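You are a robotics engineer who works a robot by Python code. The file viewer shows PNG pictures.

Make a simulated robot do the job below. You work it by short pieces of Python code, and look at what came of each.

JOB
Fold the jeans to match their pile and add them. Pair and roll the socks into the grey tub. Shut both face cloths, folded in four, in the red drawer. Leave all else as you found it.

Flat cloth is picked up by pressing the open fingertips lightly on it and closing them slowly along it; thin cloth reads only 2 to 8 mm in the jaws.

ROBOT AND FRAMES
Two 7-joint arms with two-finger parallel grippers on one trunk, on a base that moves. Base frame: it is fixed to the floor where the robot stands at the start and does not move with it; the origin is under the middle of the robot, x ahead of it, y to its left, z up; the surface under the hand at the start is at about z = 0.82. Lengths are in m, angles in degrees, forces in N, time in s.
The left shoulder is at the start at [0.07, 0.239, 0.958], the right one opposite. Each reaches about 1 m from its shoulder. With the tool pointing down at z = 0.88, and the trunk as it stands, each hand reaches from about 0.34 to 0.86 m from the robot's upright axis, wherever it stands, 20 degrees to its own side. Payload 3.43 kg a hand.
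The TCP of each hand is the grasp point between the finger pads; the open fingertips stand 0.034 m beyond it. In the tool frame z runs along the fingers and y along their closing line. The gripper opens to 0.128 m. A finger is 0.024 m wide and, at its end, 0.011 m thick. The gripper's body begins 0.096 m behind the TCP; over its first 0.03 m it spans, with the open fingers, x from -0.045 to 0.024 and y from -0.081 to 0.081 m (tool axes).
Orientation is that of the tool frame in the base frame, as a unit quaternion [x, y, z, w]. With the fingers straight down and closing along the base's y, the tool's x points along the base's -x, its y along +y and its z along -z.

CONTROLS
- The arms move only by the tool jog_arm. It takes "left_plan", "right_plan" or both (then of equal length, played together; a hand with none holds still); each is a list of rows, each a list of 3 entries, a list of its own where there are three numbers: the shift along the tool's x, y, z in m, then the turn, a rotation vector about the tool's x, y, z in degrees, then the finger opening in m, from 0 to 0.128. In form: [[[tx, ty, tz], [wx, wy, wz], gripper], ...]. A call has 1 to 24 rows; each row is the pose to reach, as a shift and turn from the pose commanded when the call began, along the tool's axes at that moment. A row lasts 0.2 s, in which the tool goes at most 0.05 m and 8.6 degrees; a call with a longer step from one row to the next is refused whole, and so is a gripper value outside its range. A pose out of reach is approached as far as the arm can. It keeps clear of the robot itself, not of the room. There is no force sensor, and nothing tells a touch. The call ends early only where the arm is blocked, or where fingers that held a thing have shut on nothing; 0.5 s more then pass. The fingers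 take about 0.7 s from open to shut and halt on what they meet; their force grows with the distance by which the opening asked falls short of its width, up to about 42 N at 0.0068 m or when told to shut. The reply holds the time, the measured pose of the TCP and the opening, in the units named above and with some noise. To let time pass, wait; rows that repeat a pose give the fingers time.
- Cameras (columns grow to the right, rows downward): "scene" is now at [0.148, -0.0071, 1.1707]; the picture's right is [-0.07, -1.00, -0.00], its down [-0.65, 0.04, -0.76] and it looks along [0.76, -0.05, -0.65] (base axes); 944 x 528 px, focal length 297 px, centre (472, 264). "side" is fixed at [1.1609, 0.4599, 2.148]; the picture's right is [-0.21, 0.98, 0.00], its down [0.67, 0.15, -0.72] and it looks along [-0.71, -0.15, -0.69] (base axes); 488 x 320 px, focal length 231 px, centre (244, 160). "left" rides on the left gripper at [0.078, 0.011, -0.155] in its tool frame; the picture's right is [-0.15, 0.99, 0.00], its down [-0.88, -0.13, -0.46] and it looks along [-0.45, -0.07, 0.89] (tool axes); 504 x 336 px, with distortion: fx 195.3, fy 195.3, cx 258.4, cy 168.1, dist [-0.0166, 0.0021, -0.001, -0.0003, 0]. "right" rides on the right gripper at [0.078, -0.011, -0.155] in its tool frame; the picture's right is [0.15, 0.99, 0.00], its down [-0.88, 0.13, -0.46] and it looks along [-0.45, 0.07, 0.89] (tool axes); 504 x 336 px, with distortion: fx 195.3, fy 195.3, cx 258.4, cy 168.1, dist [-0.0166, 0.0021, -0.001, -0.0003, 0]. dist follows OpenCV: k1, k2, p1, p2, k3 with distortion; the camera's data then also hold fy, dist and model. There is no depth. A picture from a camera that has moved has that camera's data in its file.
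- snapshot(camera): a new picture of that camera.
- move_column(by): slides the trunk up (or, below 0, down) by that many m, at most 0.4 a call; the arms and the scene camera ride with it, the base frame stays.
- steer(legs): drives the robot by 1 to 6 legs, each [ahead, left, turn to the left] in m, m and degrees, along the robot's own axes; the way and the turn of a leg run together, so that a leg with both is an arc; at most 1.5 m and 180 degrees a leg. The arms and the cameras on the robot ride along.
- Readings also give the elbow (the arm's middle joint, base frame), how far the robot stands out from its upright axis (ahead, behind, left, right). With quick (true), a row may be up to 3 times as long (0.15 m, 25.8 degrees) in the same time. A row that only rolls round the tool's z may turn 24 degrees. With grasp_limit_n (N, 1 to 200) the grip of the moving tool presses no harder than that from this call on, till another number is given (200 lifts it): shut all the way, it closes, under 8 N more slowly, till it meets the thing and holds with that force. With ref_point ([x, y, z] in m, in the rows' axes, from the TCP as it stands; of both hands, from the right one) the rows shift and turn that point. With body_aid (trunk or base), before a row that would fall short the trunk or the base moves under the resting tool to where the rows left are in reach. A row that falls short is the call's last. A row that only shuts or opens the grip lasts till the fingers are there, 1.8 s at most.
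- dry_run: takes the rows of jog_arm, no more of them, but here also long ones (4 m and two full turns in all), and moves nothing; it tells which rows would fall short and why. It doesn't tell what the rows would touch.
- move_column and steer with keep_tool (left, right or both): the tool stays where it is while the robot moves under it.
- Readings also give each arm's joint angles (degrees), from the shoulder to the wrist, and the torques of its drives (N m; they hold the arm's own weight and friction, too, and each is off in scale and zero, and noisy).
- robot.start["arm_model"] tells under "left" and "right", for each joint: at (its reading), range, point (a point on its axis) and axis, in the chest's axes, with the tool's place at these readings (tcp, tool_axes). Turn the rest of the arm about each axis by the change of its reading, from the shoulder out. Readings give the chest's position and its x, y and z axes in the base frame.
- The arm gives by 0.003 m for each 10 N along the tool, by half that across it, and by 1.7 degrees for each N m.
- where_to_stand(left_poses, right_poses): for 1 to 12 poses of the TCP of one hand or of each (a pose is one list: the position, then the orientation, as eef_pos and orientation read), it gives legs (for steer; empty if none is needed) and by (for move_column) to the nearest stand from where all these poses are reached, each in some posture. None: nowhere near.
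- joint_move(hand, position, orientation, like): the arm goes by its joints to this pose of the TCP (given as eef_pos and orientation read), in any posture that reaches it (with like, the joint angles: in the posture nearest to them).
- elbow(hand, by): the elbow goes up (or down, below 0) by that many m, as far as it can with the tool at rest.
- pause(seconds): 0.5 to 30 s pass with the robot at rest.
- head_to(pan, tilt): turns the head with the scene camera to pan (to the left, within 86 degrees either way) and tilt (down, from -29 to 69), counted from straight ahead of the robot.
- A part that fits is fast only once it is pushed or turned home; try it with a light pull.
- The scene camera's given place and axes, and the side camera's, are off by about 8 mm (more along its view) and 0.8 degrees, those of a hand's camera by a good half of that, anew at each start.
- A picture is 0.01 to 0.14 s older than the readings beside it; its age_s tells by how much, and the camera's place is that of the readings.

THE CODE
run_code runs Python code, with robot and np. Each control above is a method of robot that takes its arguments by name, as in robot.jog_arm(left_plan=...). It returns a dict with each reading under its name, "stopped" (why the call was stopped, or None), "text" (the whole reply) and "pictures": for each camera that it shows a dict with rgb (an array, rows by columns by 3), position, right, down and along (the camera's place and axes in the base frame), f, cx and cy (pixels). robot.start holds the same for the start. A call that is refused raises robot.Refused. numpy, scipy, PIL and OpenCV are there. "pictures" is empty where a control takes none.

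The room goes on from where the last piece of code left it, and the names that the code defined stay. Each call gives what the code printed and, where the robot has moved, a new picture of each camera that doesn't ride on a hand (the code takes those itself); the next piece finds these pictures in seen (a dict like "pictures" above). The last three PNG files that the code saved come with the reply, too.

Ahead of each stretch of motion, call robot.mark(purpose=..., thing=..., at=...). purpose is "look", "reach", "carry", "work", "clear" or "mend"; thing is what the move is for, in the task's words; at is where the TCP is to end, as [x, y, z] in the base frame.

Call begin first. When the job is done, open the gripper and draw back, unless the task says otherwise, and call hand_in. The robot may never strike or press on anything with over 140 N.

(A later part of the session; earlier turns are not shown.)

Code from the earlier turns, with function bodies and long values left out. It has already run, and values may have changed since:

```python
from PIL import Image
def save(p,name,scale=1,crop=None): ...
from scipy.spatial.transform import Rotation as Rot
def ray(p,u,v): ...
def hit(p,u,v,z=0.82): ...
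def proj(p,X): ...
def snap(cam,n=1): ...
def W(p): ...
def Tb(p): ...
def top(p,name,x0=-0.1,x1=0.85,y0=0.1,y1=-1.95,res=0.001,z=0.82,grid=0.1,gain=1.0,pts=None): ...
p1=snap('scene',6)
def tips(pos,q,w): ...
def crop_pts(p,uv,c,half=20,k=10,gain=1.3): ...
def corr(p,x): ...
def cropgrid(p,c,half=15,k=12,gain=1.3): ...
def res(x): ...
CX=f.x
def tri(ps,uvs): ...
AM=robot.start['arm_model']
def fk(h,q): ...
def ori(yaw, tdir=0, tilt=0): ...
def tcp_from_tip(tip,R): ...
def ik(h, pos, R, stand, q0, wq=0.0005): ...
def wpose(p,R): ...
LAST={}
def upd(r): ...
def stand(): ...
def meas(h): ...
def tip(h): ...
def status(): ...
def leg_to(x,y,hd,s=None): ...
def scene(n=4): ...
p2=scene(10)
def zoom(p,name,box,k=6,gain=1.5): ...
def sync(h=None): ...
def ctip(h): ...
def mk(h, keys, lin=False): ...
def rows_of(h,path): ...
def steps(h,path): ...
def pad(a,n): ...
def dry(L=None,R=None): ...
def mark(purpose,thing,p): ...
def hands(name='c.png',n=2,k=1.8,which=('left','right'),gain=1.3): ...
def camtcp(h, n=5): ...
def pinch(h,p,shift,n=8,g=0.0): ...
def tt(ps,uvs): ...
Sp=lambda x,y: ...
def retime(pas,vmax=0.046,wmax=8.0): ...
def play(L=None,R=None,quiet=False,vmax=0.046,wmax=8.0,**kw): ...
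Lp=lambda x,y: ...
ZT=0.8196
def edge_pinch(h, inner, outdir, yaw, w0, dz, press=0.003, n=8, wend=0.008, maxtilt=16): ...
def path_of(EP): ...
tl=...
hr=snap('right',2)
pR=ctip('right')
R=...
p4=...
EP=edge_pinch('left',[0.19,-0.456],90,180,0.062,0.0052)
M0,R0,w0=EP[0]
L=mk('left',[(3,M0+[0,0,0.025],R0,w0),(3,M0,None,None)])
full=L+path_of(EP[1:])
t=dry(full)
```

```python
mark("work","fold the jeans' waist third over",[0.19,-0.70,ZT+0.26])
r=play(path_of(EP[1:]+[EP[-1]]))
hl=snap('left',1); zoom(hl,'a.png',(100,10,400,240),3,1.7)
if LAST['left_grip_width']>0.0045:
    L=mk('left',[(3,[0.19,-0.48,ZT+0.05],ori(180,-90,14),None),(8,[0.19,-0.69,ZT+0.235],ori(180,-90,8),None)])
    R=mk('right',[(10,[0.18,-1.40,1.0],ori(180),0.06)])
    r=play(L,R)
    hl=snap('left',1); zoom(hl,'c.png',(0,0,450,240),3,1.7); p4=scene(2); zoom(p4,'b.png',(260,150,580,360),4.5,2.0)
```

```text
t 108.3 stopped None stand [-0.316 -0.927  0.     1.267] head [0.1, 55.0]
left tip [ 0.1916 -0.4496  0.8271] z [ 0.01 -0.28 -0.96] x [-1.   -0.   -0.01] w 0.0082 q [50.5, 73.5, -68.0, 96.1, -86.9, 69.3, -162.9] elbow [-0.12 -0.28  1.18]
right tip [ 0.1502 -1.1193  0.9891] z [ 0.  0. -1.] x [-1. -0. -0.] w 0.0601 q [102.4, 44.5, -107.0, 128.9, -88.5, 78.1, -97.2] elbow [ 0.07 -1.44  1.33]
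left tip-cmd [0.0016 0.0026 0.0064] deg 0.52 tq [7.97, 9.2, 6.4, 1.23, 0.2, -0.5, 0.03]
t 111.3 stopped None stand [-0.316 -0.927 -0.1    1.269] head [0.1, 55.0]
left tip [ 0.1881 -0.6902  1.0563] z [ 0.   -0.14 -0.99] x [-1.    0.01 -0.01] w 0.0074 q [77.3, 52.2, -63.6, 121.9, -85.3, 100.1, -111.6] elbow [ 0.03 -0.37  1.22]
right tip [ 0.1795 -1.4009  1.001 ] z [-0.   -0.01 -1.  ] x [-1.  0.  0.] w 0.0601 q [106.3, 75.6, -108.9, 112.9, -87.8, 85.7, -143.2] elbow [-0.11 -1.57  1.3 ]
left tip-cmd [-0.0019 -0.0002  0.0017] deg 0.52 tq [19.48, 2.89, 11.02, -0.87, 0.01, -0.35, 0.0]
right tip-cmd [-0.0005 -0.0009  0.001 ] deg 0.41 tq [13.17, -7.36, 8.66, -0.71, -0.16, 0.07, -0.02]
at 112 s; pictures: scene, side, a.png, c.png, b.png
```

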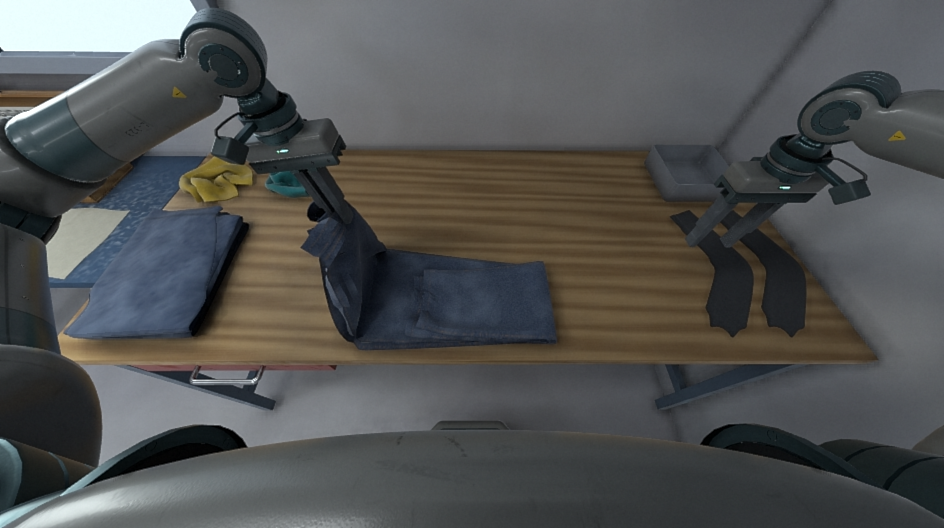

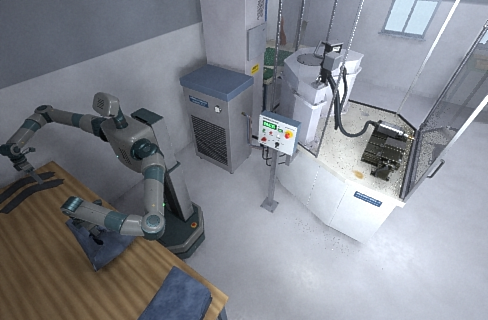

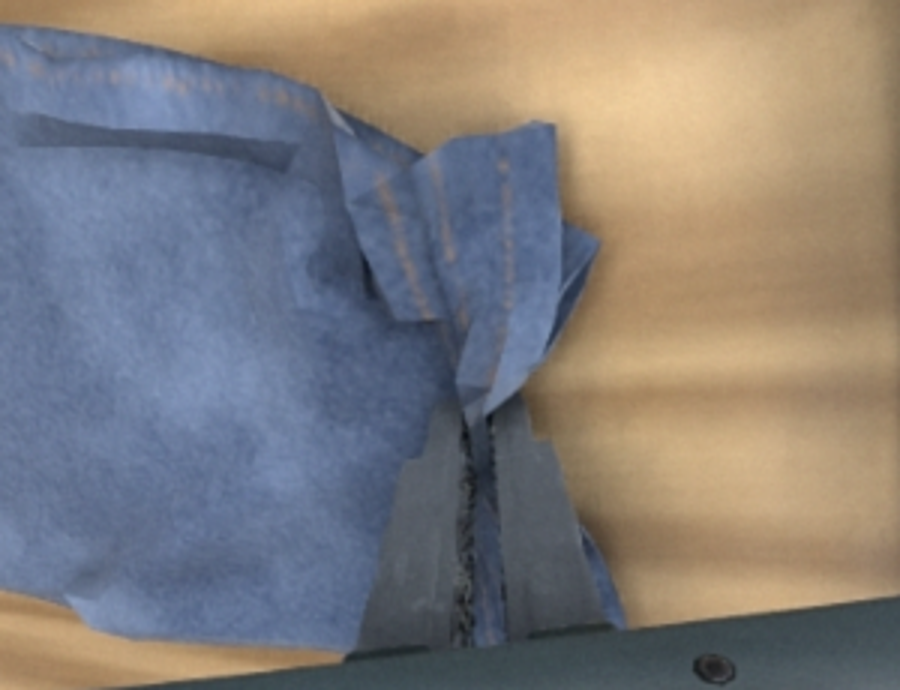

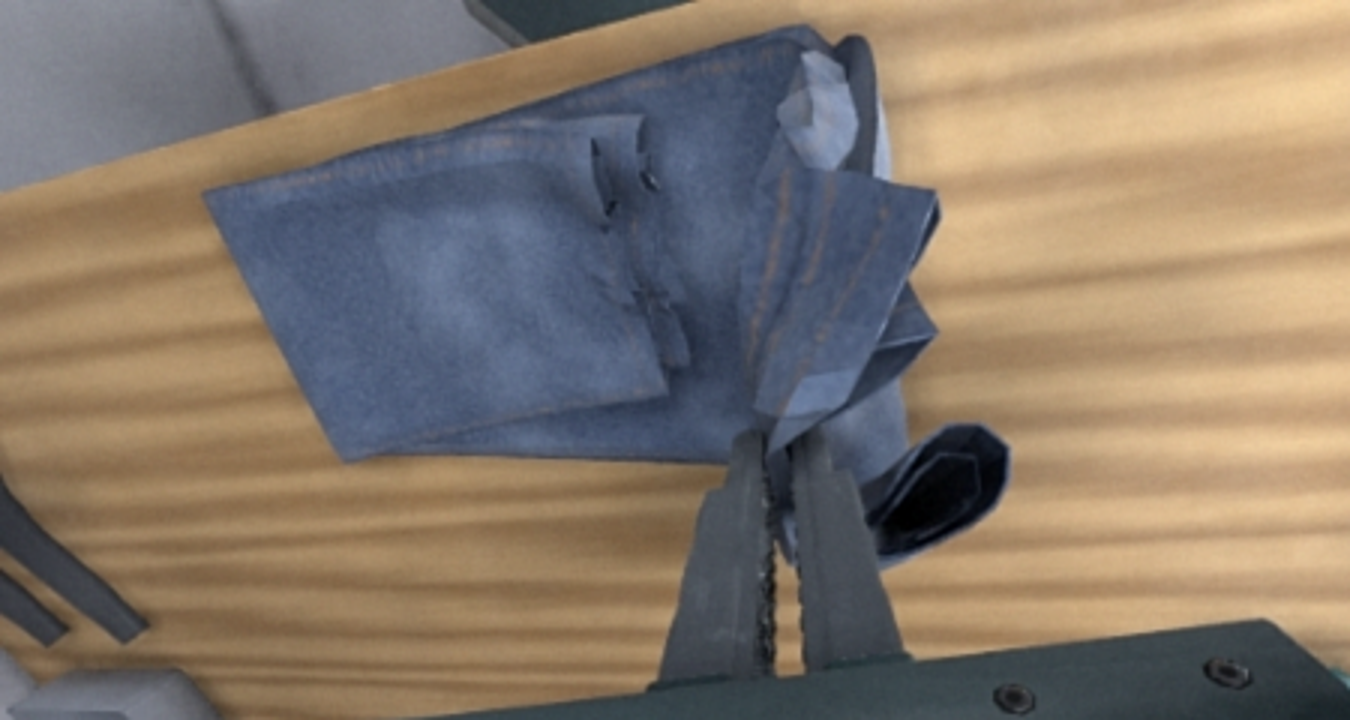

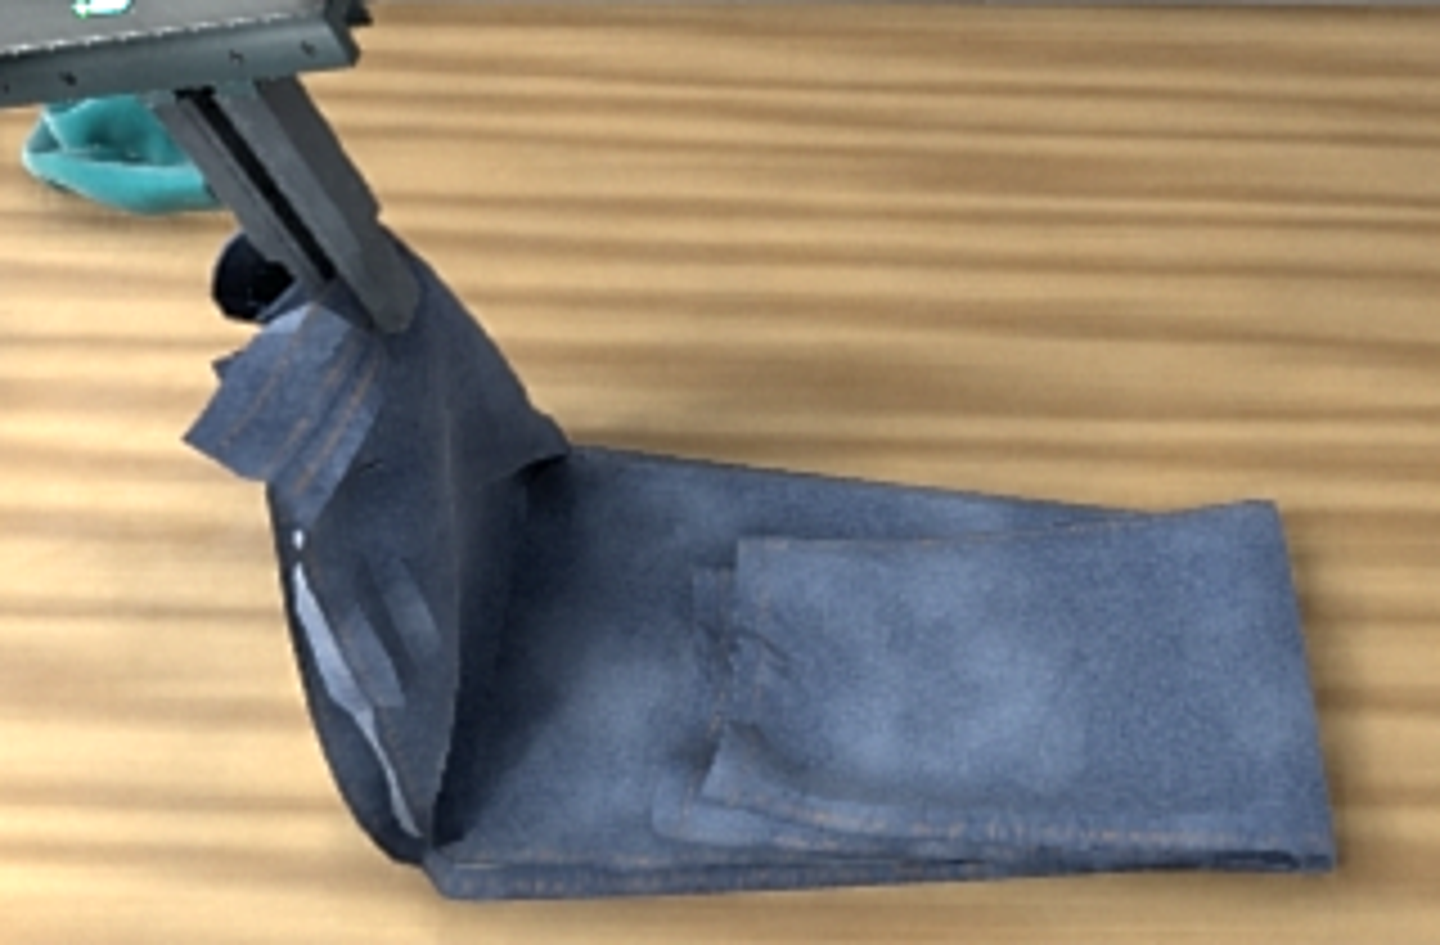

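```python
for tl in(36,30,24,18,12):
    L=mk('left',[(3,[0.188,-0.80,ZT+0.275],ori(180,90,2),None),(10,[0.185,-1.062,ZT+0.058],ori(180,90,tl),None)])
    L2=L+[(L[-1][0]+np.array([0,-0.025,-0.005]),L[-1][1],0.0),(L[-1][0]+np.array([0,-0.06,-0.005]),ori(180,90,tl-10),0.0)]
    t=dry(L2)
    if 'every row' in t: break
print(tl)
if 'every row' in t:
    mark("work","fold the jeans' waist third over",L[-1][0])
    r=play(L)
    hl=snap('left',1); zoom(hl,'c.png',(0,0,504,240),3,1.7); p4=scene(2); top(p4,'a.png',x0=-0.05,x1=0.45,y0=-0.6,y1=-1.3,z=0.85,gain=1.8,res=0.0006)
```

```text
left max step [ 0.051 10.   ] rows 15
left hand would fall short: row 13, 14, 15 (row 13: joint 2, 6 at its end (1 is at the shoulder); short by 0.009 m and 1.0 degrees; no clear posture reaches the last pose from here; it does with the base -0.071 m ahead and -0.071 to the left; it does with the tool turned by [-14.0, 6.0, 0.0] degrees about the base axes; with body_aid the robot looks for a place from which the rows are in reach)
left max step [ 0.051 10.   ] rows 15
left hand would fall short: row 14, 15 (row 14: joint 2 at its end (1 is at the shoulder); short by 0.008 m and 0.0 degrees; the last pose is in reach with the trunk moved by -0.05 m; with body_aid the robot looks for a place from which the rows are in reach)
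left max step [ 0.05 10.  ] rows 15
every row is in reach
24
t 115.3 stopped None stand [-0.316 -0.927  0.     1.267] head [0.1, 55.0]
left tip [ 0.1833 -1.0635  0.8804] z [ 0.01  0.4  -0.92] x [-1.    0.01 -0.  ] w 0.007 q [86.0, -17.7, -108.1, 72.7, -88.8, 96.2, -89.4] elbow [ 0.15 -0.85  1.23]
right tip [ 0.1797 -1.4019  1.0006] z [ 0. -0. -1.] x [-1.  0. -0.] w 0.0601 q [108.3, 75.3, -110.8, 113.1, -87.4, 85.5, -142.9] elbow [-0.11 -1.57  1.3 ]
left tip-cmd [-0.0017 -0.0015  0.0028] deg 0.54 tq [23.85, -0.18, 9.72, -1.0, -0.14, 0.46, 0.06]
at 116 s; pictures: scene, side, c.png, a.png
```

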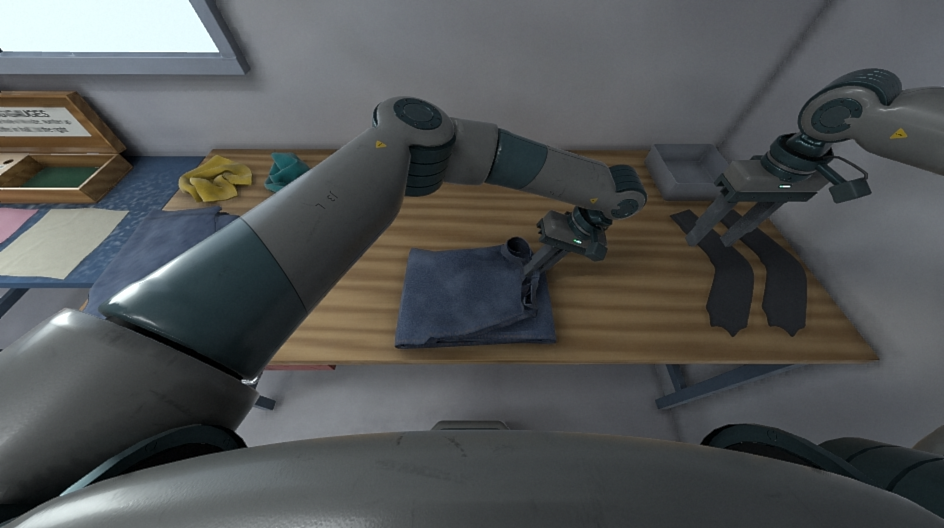

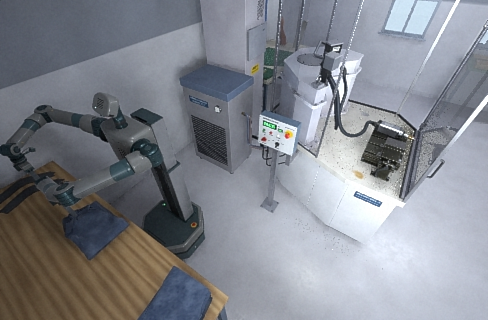

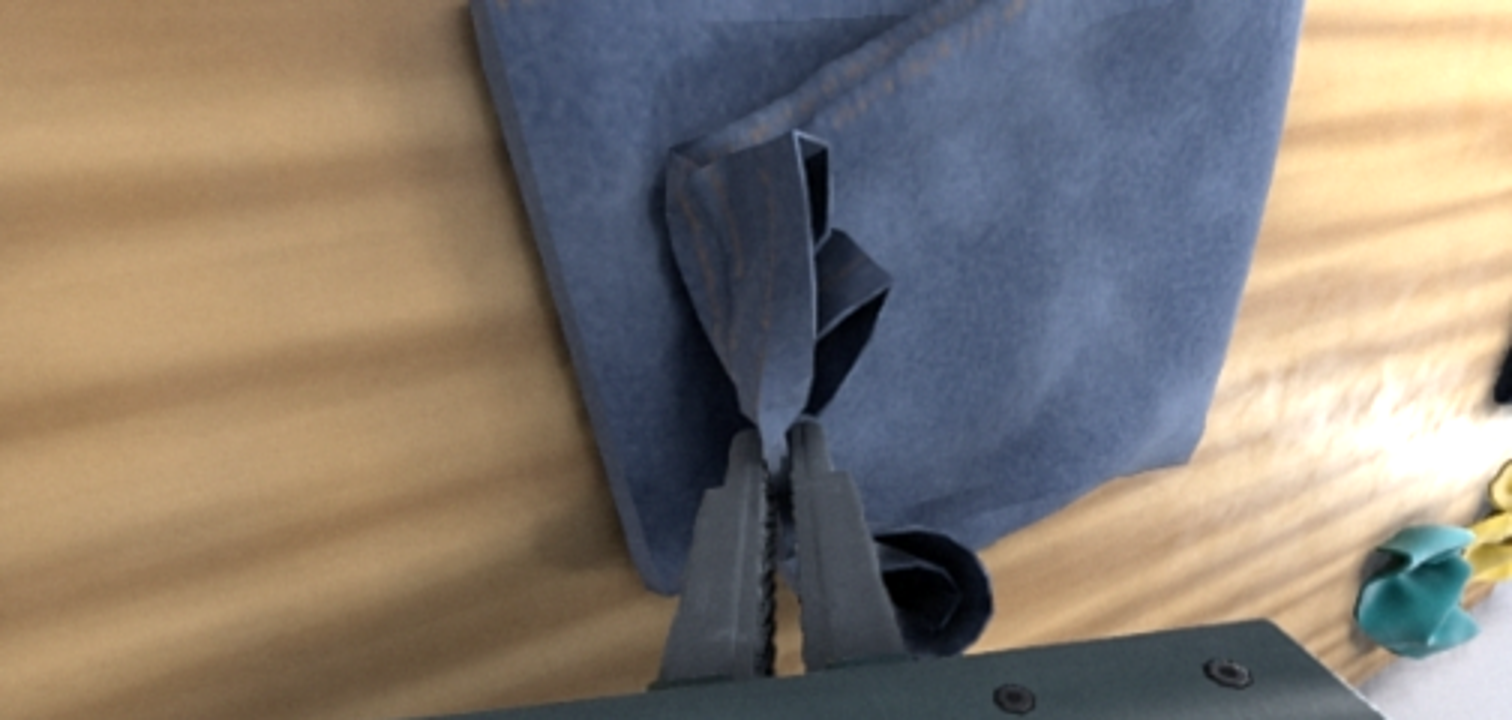

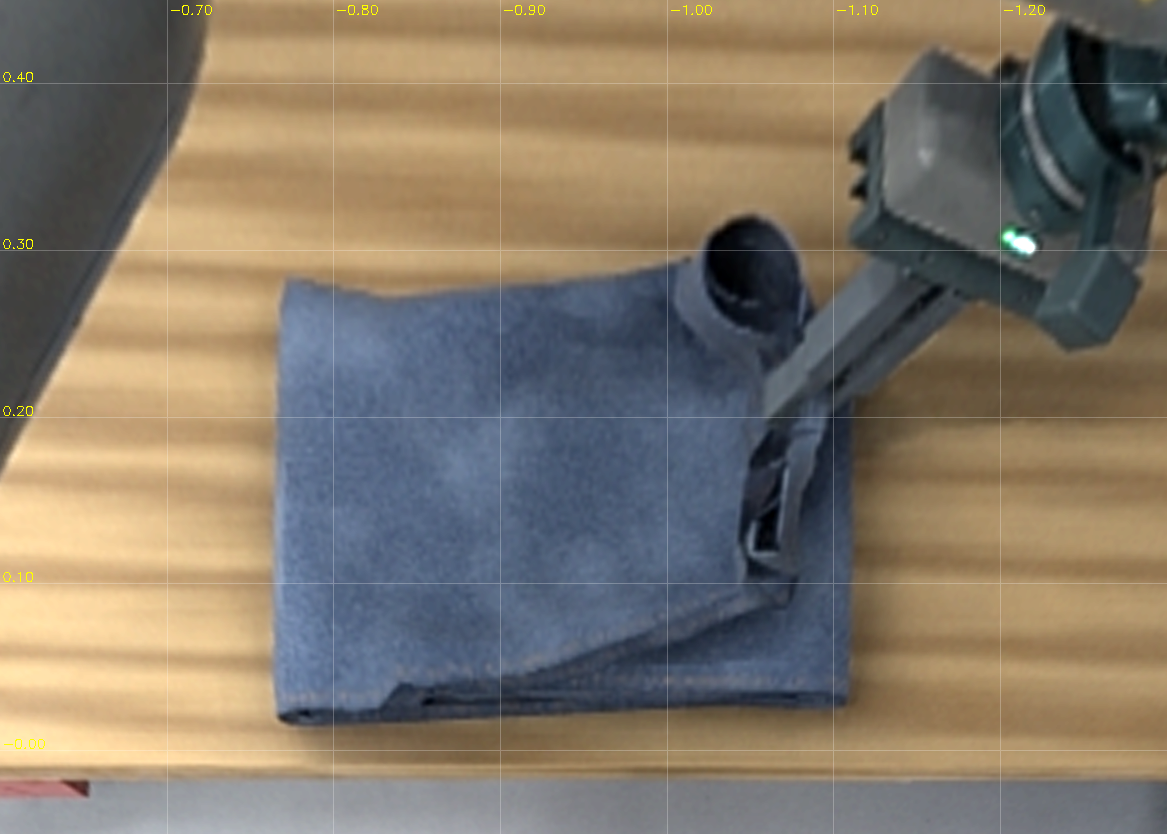

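```python
pL=ctip('left')
L=mk('left',[(2,pL+[0,0.0,-0.004],ori(180,90,22),0.022),(5,pL+[0.008,-0.068,-0.016],ori(180,90,8),None),(4,pL+[0.01,-0.04,0.08],ori(180,90,0),None),(7,[0.16,-0.74,0.99],ori(180),0.07)])
t=dry(L)
if 'every row' in t:
    mark("clear","the jeans' waistband",L[-1][0])
    r=play(L)
    p4=scene(5); top(p4,'a.png',x0=-0.05,x1=0.45,y0=-0.6,y1=-1.3,z=0.85,gain=1.8,res=0.0006); hp=hands(n=2,gain=1.6)
```

```text
left max step [0.078 2.8  ] rows 18
every row is in reach
t 120.3 stopped None stand [-0.316 -0.927 -0.1    1.267] head [0.1, 55.0]
left tip [ 0.1585 -0.7406  0.9916] z [ 0.   -0.01 -1.  ] x [-1.    0.01 -0.  ] w 0.0706 q [95.1, 44.4, -97.1, 127.5, -89.6, 84.6, -97.7] elbow [ 0.08 -0.41  1.29]
right tip [ 0.1794 -1.4015  1.0009] z [ 0. -0. -1.] x [-1.  0. -0.] w 0.0601 q [108.2, 75.5, -110.9, 112.8, -87.4, 85.3, -143.3] elbow [-0.11 -1.57  1.3 ]
left tip-cmd [-0.0015 -0.0006  0.0016] deg 0.66 tq [20.58, -0.57, 9.69, -1.02, 0.01, 0.11, 0.08]
at 120 s; pictures: scene, side, a.png, c.png
```

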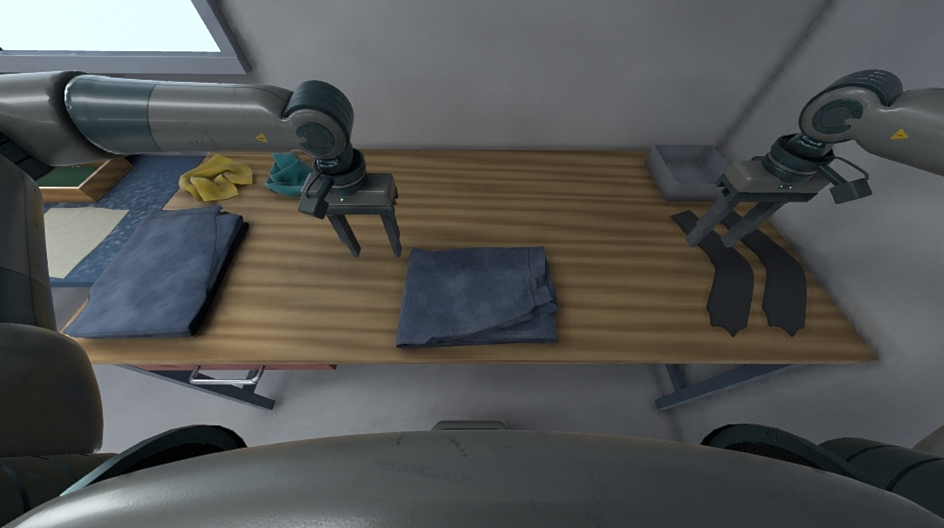

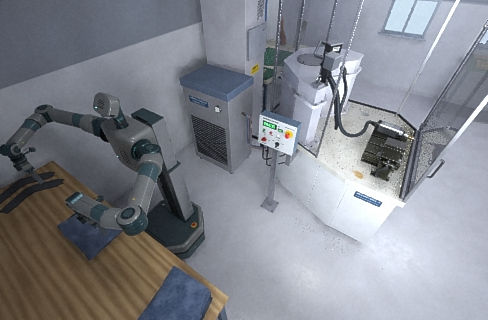

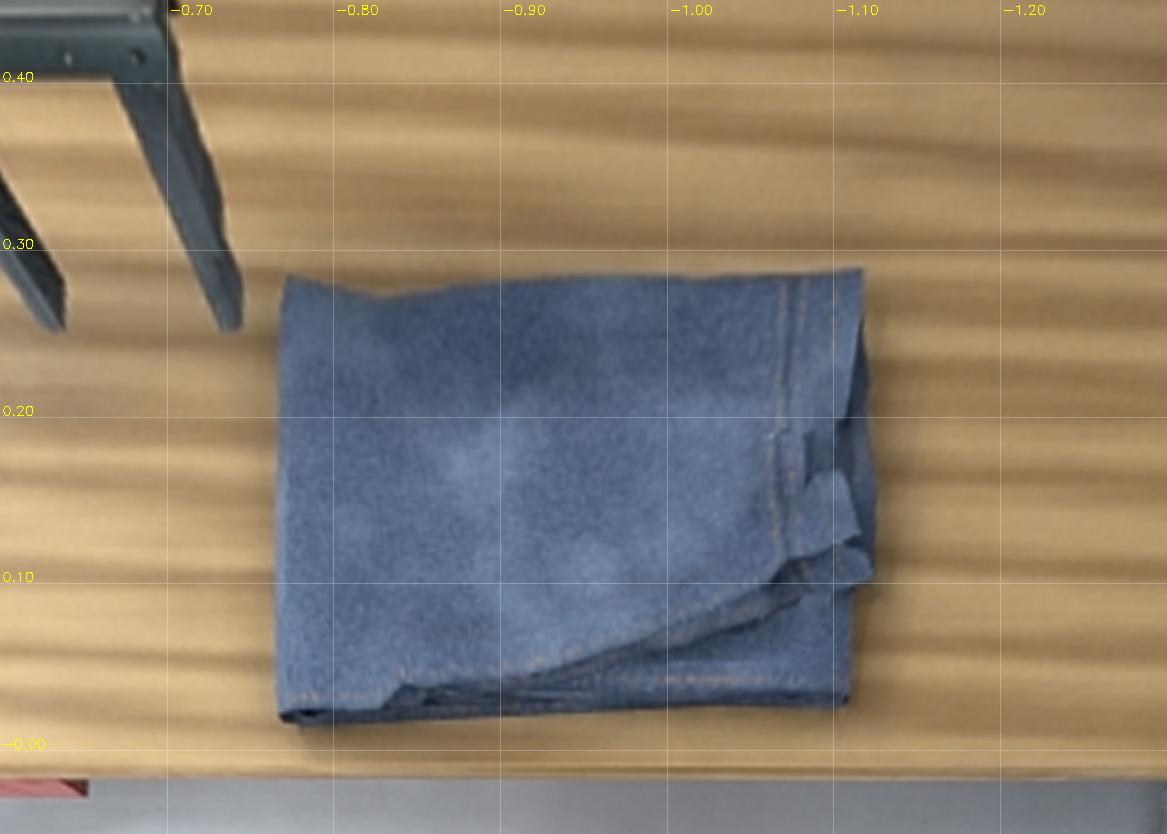

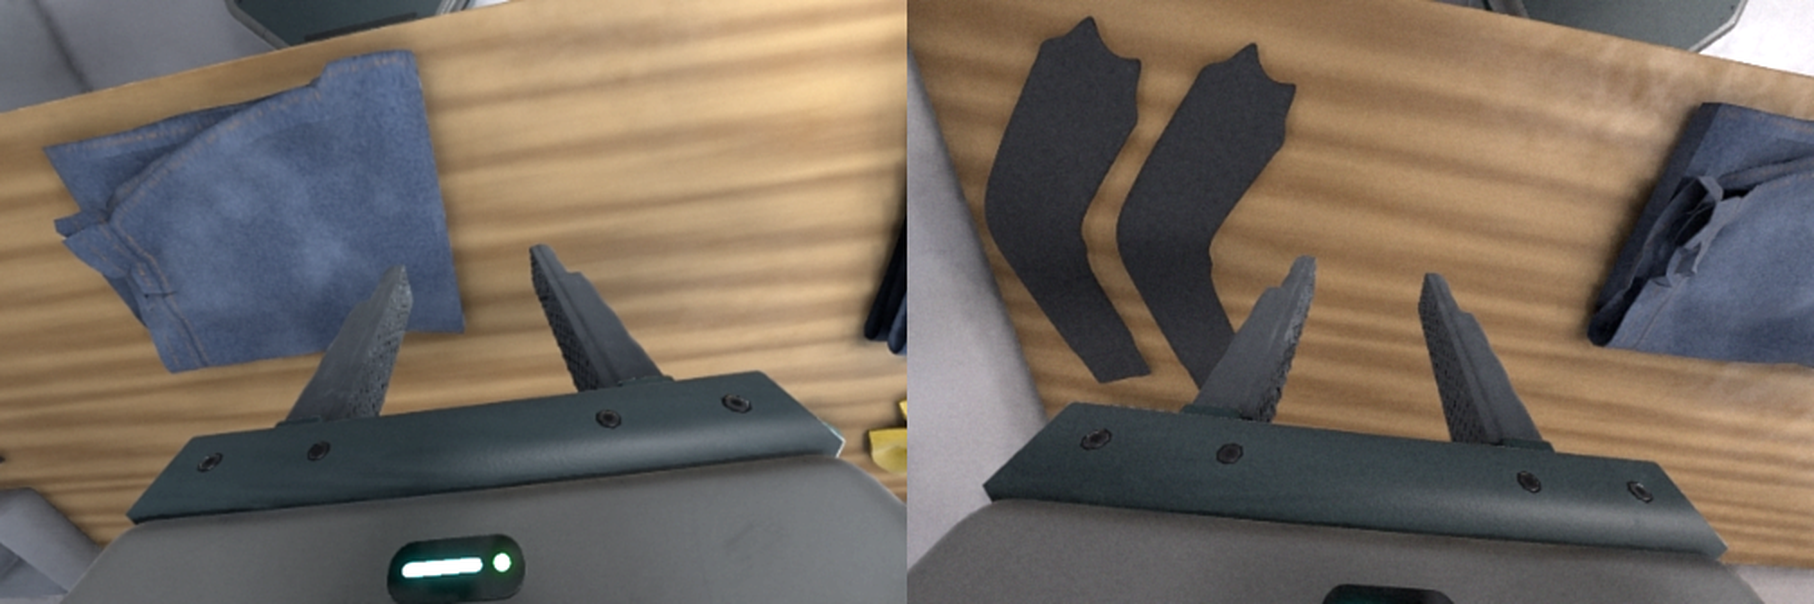

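```python
p4=scene(8)
a=top(corr(p1,CX),None,x0=-0.02,x1=0.52,y0=0.08,y1=-0.40,z=0.858,gain=1.7,res=0.0008,grid=0.05)
b=top(p4,None,x0=-0.02,x1=0.52,y0=0.08,y1=-0.40,z=0.858,gain=1.7,res=0.0008,grid=0.05)
c=top(p2,None,x0=-0.02,x1=0.52,y0=0.08,y1=-0.40,z=0.858,gain=1.7,res=0.0008,grid=0.05)
Image.fromarray(np.hstack([a,b,c])).save('a.png')
hr=snap('right',8); zoom(hr,'b.png',(350,40,504,220),6,2.2)
hl=snap('left',4)
a=top(hl,None,x0=-0.02,x1=0.34,y0=-0.70,y1=-1.18,z=0.85,gain=1.7,res=0.0008,grid=0.05)
b=top(p4,None,x0=-0.02,x1=0.34,y0=-0.70,y1=-1.18,z=0.85,gain=1.7,res=0.0008,grid=0.05)
c=top(hr,None,x0=-0.02,x1=0.34,y0=-0.70,y1=-1.18,z=0.85,gain=2,res=0.0008,grid=0.05)
Image.fromarray(np.hstack([a,b,c])).save('c.png')
```

```text
at 120 s; pictures: a.png, b.png, c.png
```

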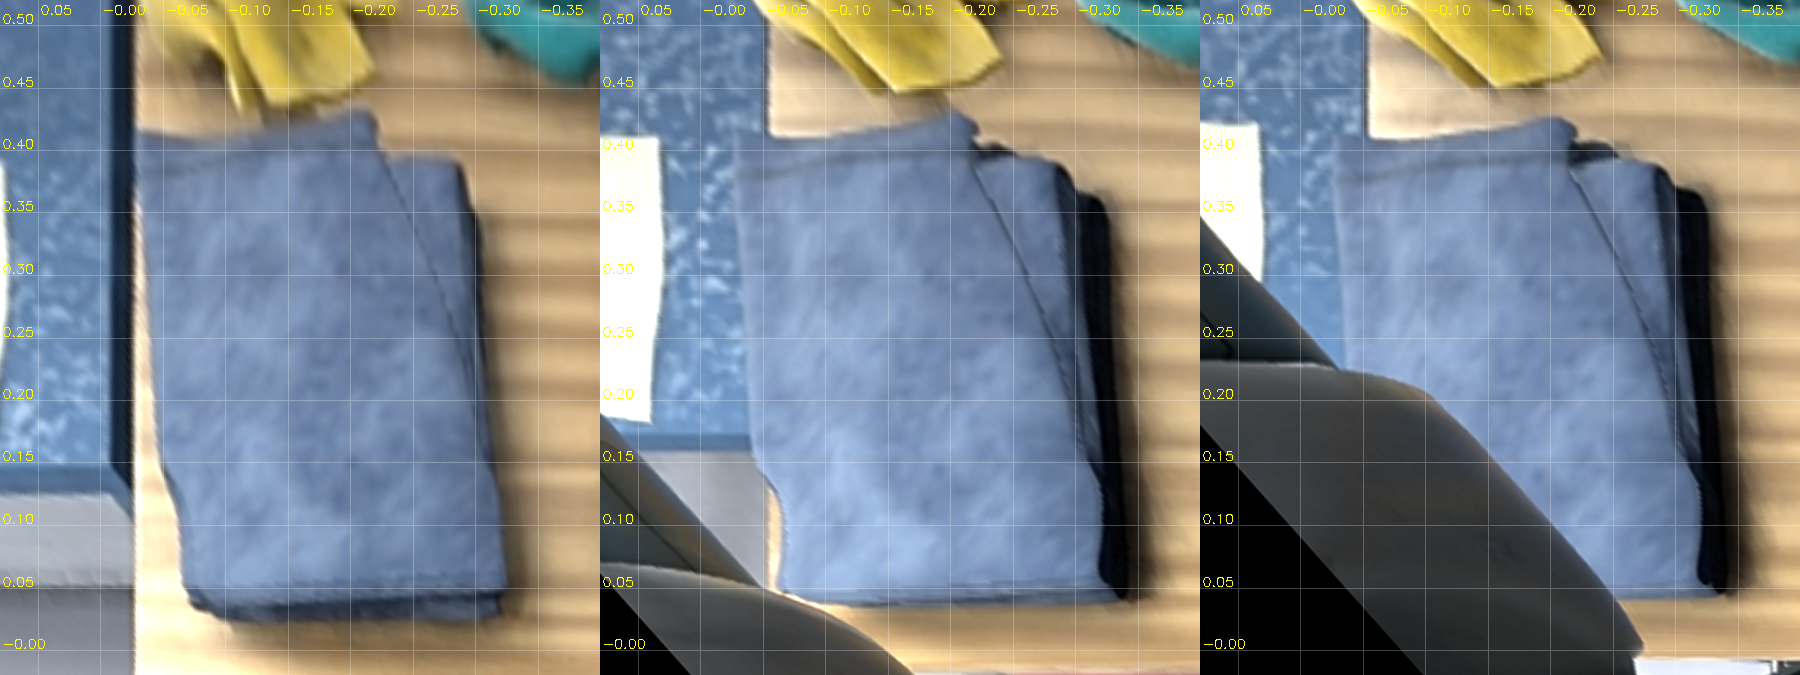

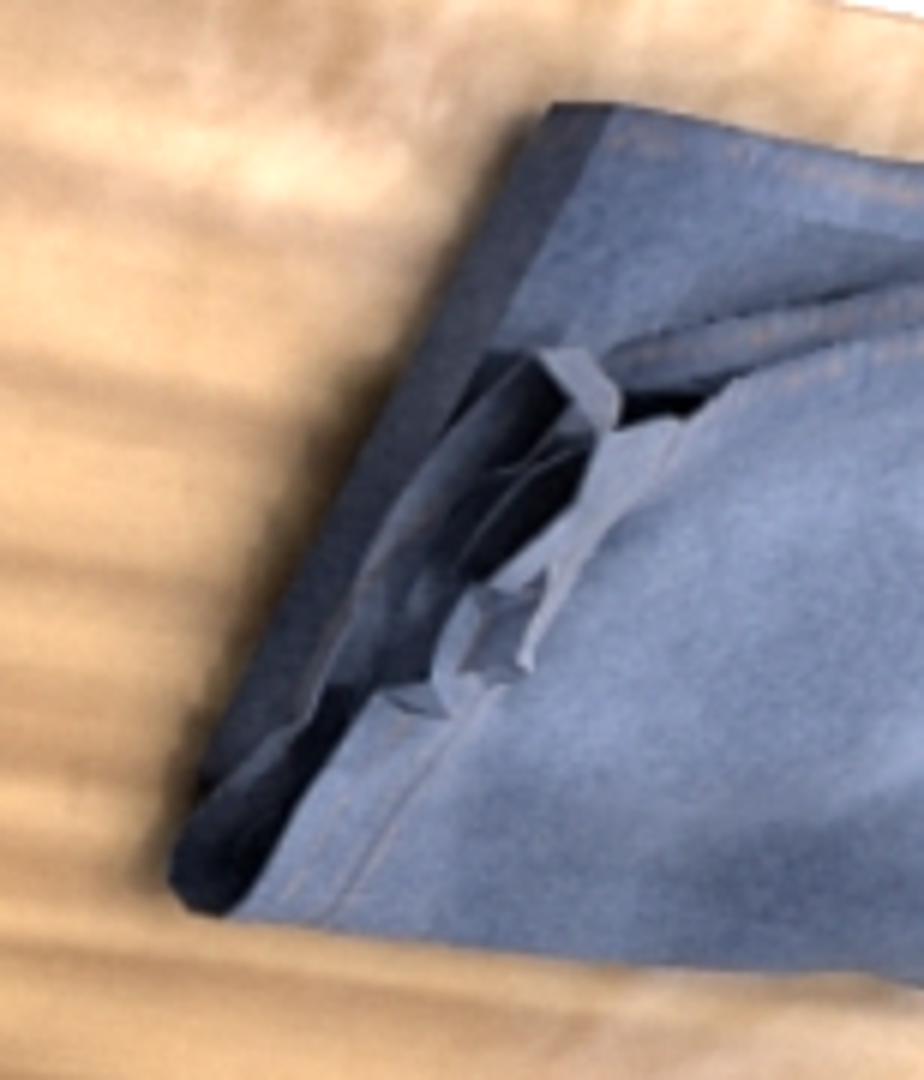

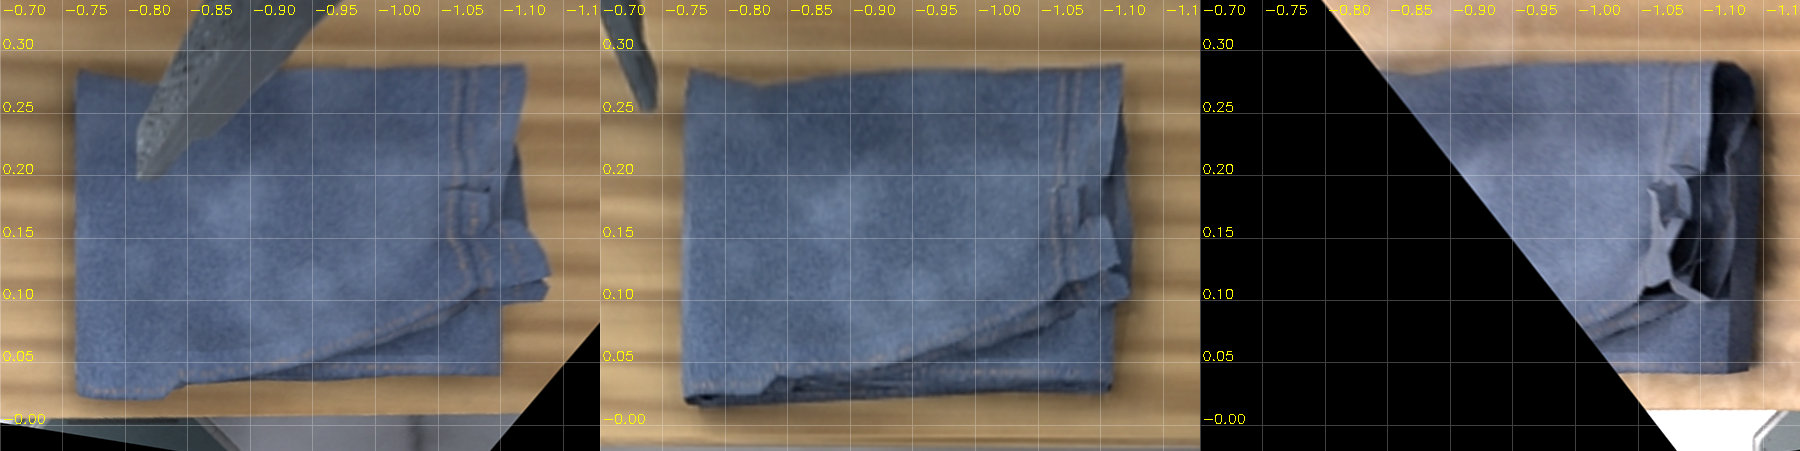

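```python
PC=np.array([0.153,-0.942,0]); QC=np.array([0.228,-0.175,0]); ROT=93
def place(p,R_,ang=ROT,c=QC,dz=0.04):
    Z=Rot.from_euler('z',ang,degrees=True); return Z.apply(np.array(p)-PC)+c+[0,0,dz],Z*R_
def margin(h,q):
    lo,hi=np.array(AM[h]['range']).T; return np.min(np.minimum(q-lo,hi-q))
def best_ik(h,tp,R_,st,seeds):
    b=None
    for q0 in seeds:
        q,e,ea,el=ik(h,tcp_from_tip(tp,R_),R_,st,np.array(q0,float))
        s=margin(h,q)-1000*e-ea*3
        if b is None or s>b[0]: b=(s,q,el,e)
    return b
TL=38
gA=([0.15,-0.812,0.83],ori(180,-90,TL)); gB=([0.165,-1.062,0.83],ori(0,90,TL))
sL=[[80,45,-100,115,-70,60,-130]]; sR=[[85,45,-110,115,-70,60,40]]
st=stand()
print('pick',best_ik('left',*gA,st,sL),best_ik('right',*gB,st,sR))
res_=[]
for hd in(45,60,75):
  for sx in(-0.17,-0.23):
    for sy in(-0.55,-0.65,-0.75):
        st=[sx,sy,hd,1.267]
        a=best_ik('left',*place(*gA),st,sL); b=best_ik('right',*place(*gB),st,sR)
        print(st[:3],round(a[0]),a[1].round(0),round(b[0]),b[1].round(0))
```

```text
pick (np.float64(26.67712647345799), array([  68.4426,   53.6548, -100.6909,  117.3221,  -93.9872,   37.7692, -123.7547]), array([ 0.0094, -0.3615,  1.1601]), np.float64(2.2799020419391527e-07)) (np.float64(29.788729452560244), array([  75.3851,   53.8166, -109.0389,  114.2106,  -85.3015,   33.6073,   48.4062]), array([ 0.0155, -1.4939,  1.1891]), np.float64(2.0189159882020677e-07))
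[-0.17, -0.55, 45] -2 [  38.   43.  -70.  141. -153.   78.  -47.] 27 [ 77.  18. -96.  48. -57.  88. -23.]
[-0.17, -0.65, 45] 12 [  55.   55.  -83.  132. -144.   57.  -47.] -21 [ 77.  -4. -99.  10. -53.  94. -36.]
[-0.17, -0.75, 45] 24 [  59.   60.  -82.  120. -129.   46.  -64.] -88 [ 78.  -7. -94.  10. -58.  82. -31.]
[-0.23, -0.55, 45] 10 [  47.   37.  -77.  134. -152.   76.  -42.] 14 [ 77.   7. -96.  16. -57. 100. -40.]
[-0.23, -0.65, 45] 19 [  58.   47.  -83.  125. -142.   59.  -47.] -52 [ 78.  -0. -99.  10. -54.  91. -38.]
[-0.23, -0.75, 45] 31 [  64.   52.  -86.  113. -128.   46.  -62.] -117 [ 78.  -4. -94.  10. -60.  79. -34.]
[-0.17, -0.55, 60] 12 [  47.   29.  -78.  132. -148.   75.  -53.] 36 [ 77.  43. -97.  69. -55.  79. -16.]
[-0.17, -0.65, 60] 22 [  59.   37.  -84.  122. -136.   59.  -59.] 27 [ 76.  26. -94.  40. -54.  88. -23.]
[-0.17, -0.75, 60] 35 [  65.   40.  -86.  109. -121.   48.  -74.] -36 [  78.    8. -104.   10.  -45.   89.  -33.]
[-0.23, -0.55, 60] 18 [  51.   22.  -79.  124. -146.   74.  -53.] 28 [ 76.  41. -96.  55. -54.  87. -25.]
[-0.23, -0.65, 60] 29 [  60.   29.  -82.  114. -135.   60.  -60.] -1 [ 76.  16. -99.  10. -51.  99. -40.]
[-0.23, -0.75, 60] 43 [  65.   32.  -84.  101. -121.   50.  -75.] -65 [  78.   11. -103.   10.  -47.   87.  -36.]
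[-0.17, -0.55, 75] 22 [  51.   15.  -82.  122. -141.   72.  -62.] 43 [  77.   66. -101.   83.  -52.   72.  -15.]
[-0.17, -0.65, 75] 33 [  60.   20.  -84.  111. -129.   59.  -72.] 37 [  78.   52. -100.   63.  -49.   78.  -19.]
[-0.17, -0.75, 75] 44 [  69.   21.  -90.   96. -113.   47.  -85.] 19 [ 75.  29. -92.  21. -52.  94. -31.]
[-0.23, -0.55, 75] 23 [  54.    8.  -84.  114. -141.   70.  -61.] 36 [ 76.  65. -99.  71. -50.  79. -23.]
[-0.23, -0.65, 75] 35 [  62.   12.  -85.  102. -129.   58.  -71.] 28 [ 75.  49. -96.  47. -50.  87. -27.]
[-0.23, -0.75, 75] 36 [  71.   13.  -92.   87. -111.   46.  -85.] -20 [  77.   28. -112.   10.  -35.   94.  -39.]
at 120 s; pictures: none, as the robot has not moved
```

```python
sync()
EA=edge_pinch('left',[0.150,-0.824],90,180,0.078,0.0165,press=0.0035,n=10,wend=0.016,maxtilt=38)
EB=edge_pinch('right',[0.165,-1.054],-90,0,0.087,0.0165,press=0.0035,n=10,wend=0.016,maxtilt=38)
L=mk('left',[(12,EA[0][0]+[0,0.004,0.07],EA[0][1],EA[0][2]),(3,EA[0][0]+[0,0.002,0.02],None,None),(3,EA[0][0],None,None)])
R=mk('right',[(6,[0.17,-1.25,0.96],ori(90),0.08),(6,EB[0][0]+[0,-0.006,0.075],EB[0][1],EB[0][2]),(3,EB[0][0]+[0,-0.002,0.02],None,None),(3,EB[0][0],None,None)])
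t=dry(L+path_of(EA[1:]),R+path_of(EB[1:]))
if 'every row' in t:
    mark("reach","the folded jeans, at both ends",L[-1][0])
    r=play(L,R); hp=hands(n=2,gain=1.7)
```

```text
left max step [0.019 7.869] rows 28
right max step [ 0.032 15.068] rows 28
every row is in reach
t 127.1 stopped None stand [-0.316 -0.927  0.     1.269] head [0.1, 55.0]
left tip [ 0.1507 -0.7845  0.8291] z [ 0.   -0.19 -0.98] x [-1. -0. -0.] w 0.0764 q [75.6, 43.4, -101.9, 122.1, -109.6, 67.0, -98.2] elbow [ 0.07 -0.42  1.18]
right tip [ 0.1648 -1.0966  0.8287] z [-0.    0.17 -0.99] x [ 1. -0. -0.] w 0.0862 q [82.8, 44.8, -110.7, 120.0, -106.1, 61.1, 78.6] elbow [ 0.07 -1.45  1.22]
left tip-cmd [0.0007 0.0012 0.0037] deg 0.1 tq [16.29, 0.82, 7.05, 0.86, 0.11, -0.34, 0.02]
right tip-cmd [-0.0002  0.0002  0.0034] deg 0.2 tq [16.55, -0.52, 6.42, 1.4, -0.1, -0.49, 0.02]
at 127 s; pictures: scene, side, c.png
```

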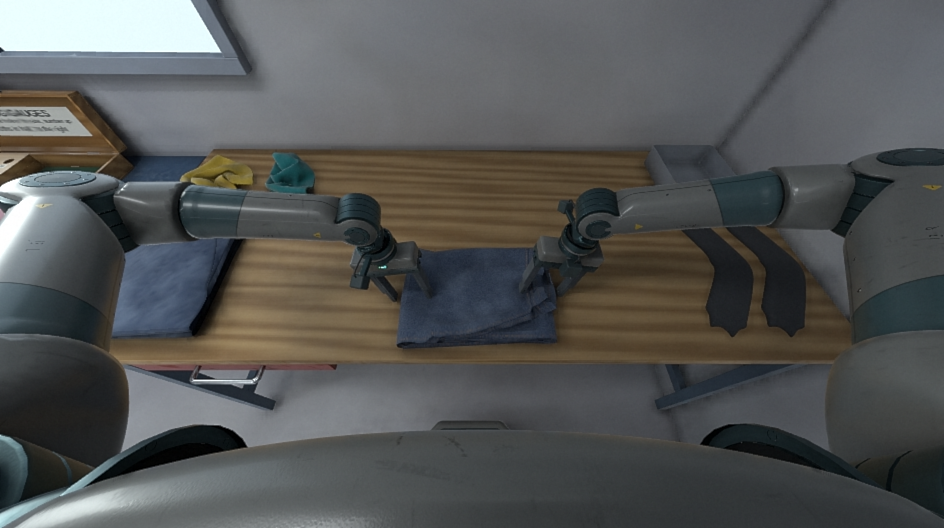

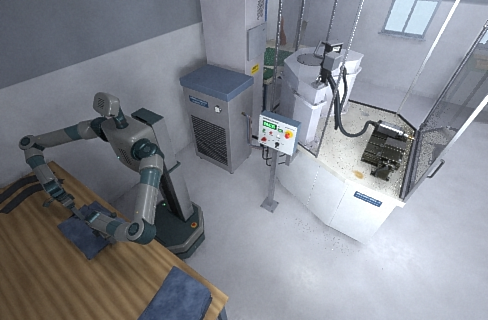

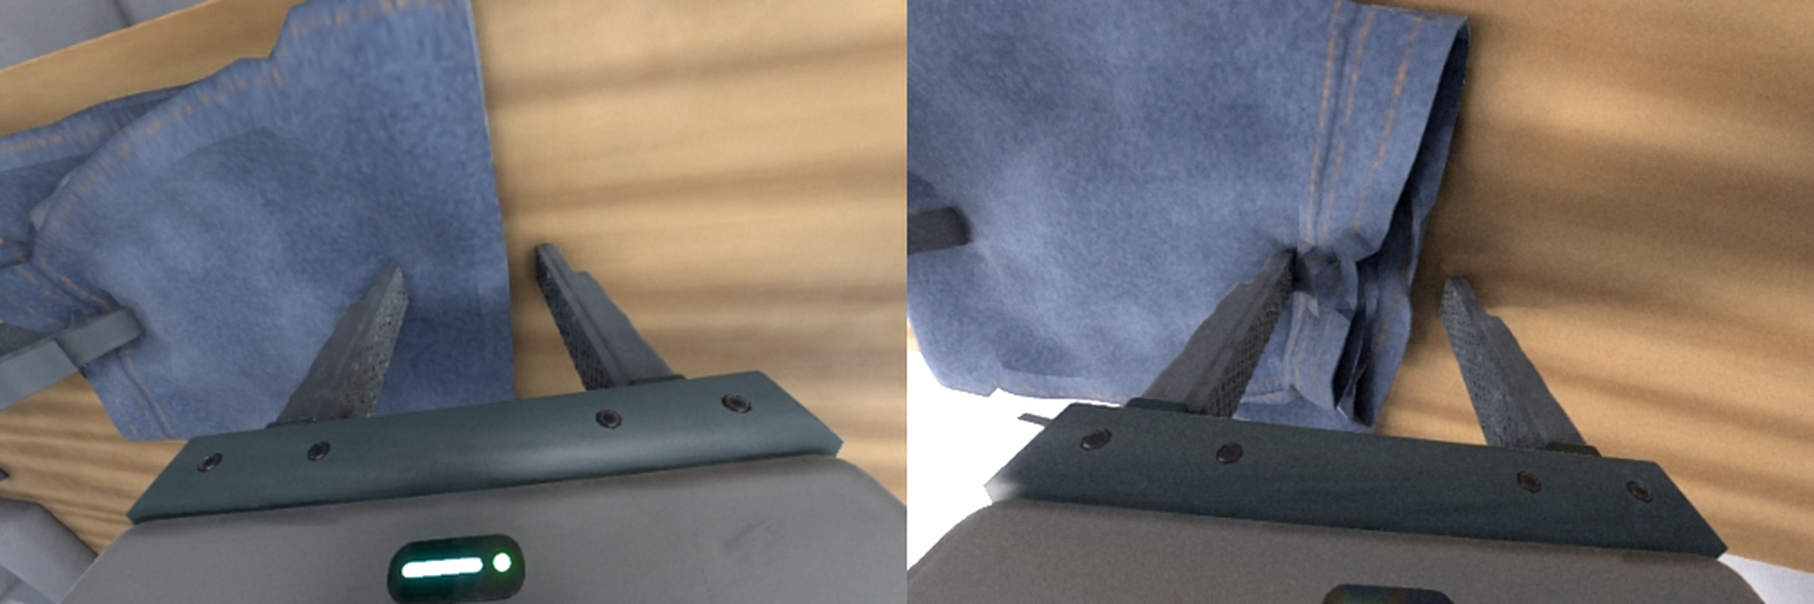

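```python
EA=edge_pinch('left',[0.150,-0.824],90,180,0.078,0.0145,press=0.0035,n=10,wend=0.014,maxtilt=38)
EB=edge_pinch('right',[0.165,-1.054],-90,0,0.087,0.0145,press=0.0035,n=10,wend=0.014,maxtilt=38)
mark("work","grip the folded jeans at both ends",path_of(EA)[-1][0])
r=play(path_of(EA[1:7]),path_of(EB[1:7])); hp=hands(n=2,gain=1.7); p4=scene(2); zoom(p4,'b.png',(340,190,620,360),5,2.0)
```

```text
STOPPED stopped in row 6 (left hand): the held thing left the tool; the commanded pose is now the measured one
t 129.9 stopped stopped in row 6 (left hand): the held thing left the tool; the commanded pose is now the measured one stand [-0.316 -0.927 -0.1    1.268] head [0.1, 55.0]
left tip [ 0.1514 -0.804   0.8303] z [ 0.   -0.3  -0.95] x [-1. -0. -0.] w 0.0378 q [73.4, 45.0, -100.0, 121.9, -108.7, 61.2, -100.9] elbow [ 0.06 -0.41  1.17]
right tip [ 0.1655 -1.0742  0.8294] z [-0.    0.28 -0.96] x [ 1.  0. -0.] w 0.0413 q [80.6, 46.1, -108.6, 119.7, -105.2, 55.8, 76.0] elbow [ 0.07 -1.45  1.21]
left tip-cmd [0. 0. 0.] deg 0.0 tq [18.03, 2.63, 8.6, 1.73, -0.12, -0.25, 0.07]
right tip-cmd [0. 0. 0.] deg 0.0 tq [17.44, 1.61, 6.95, 1.02, -0.28, -0.3, -0.04]
at 130 s; pictures: scene, side, c.png, b.png
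```

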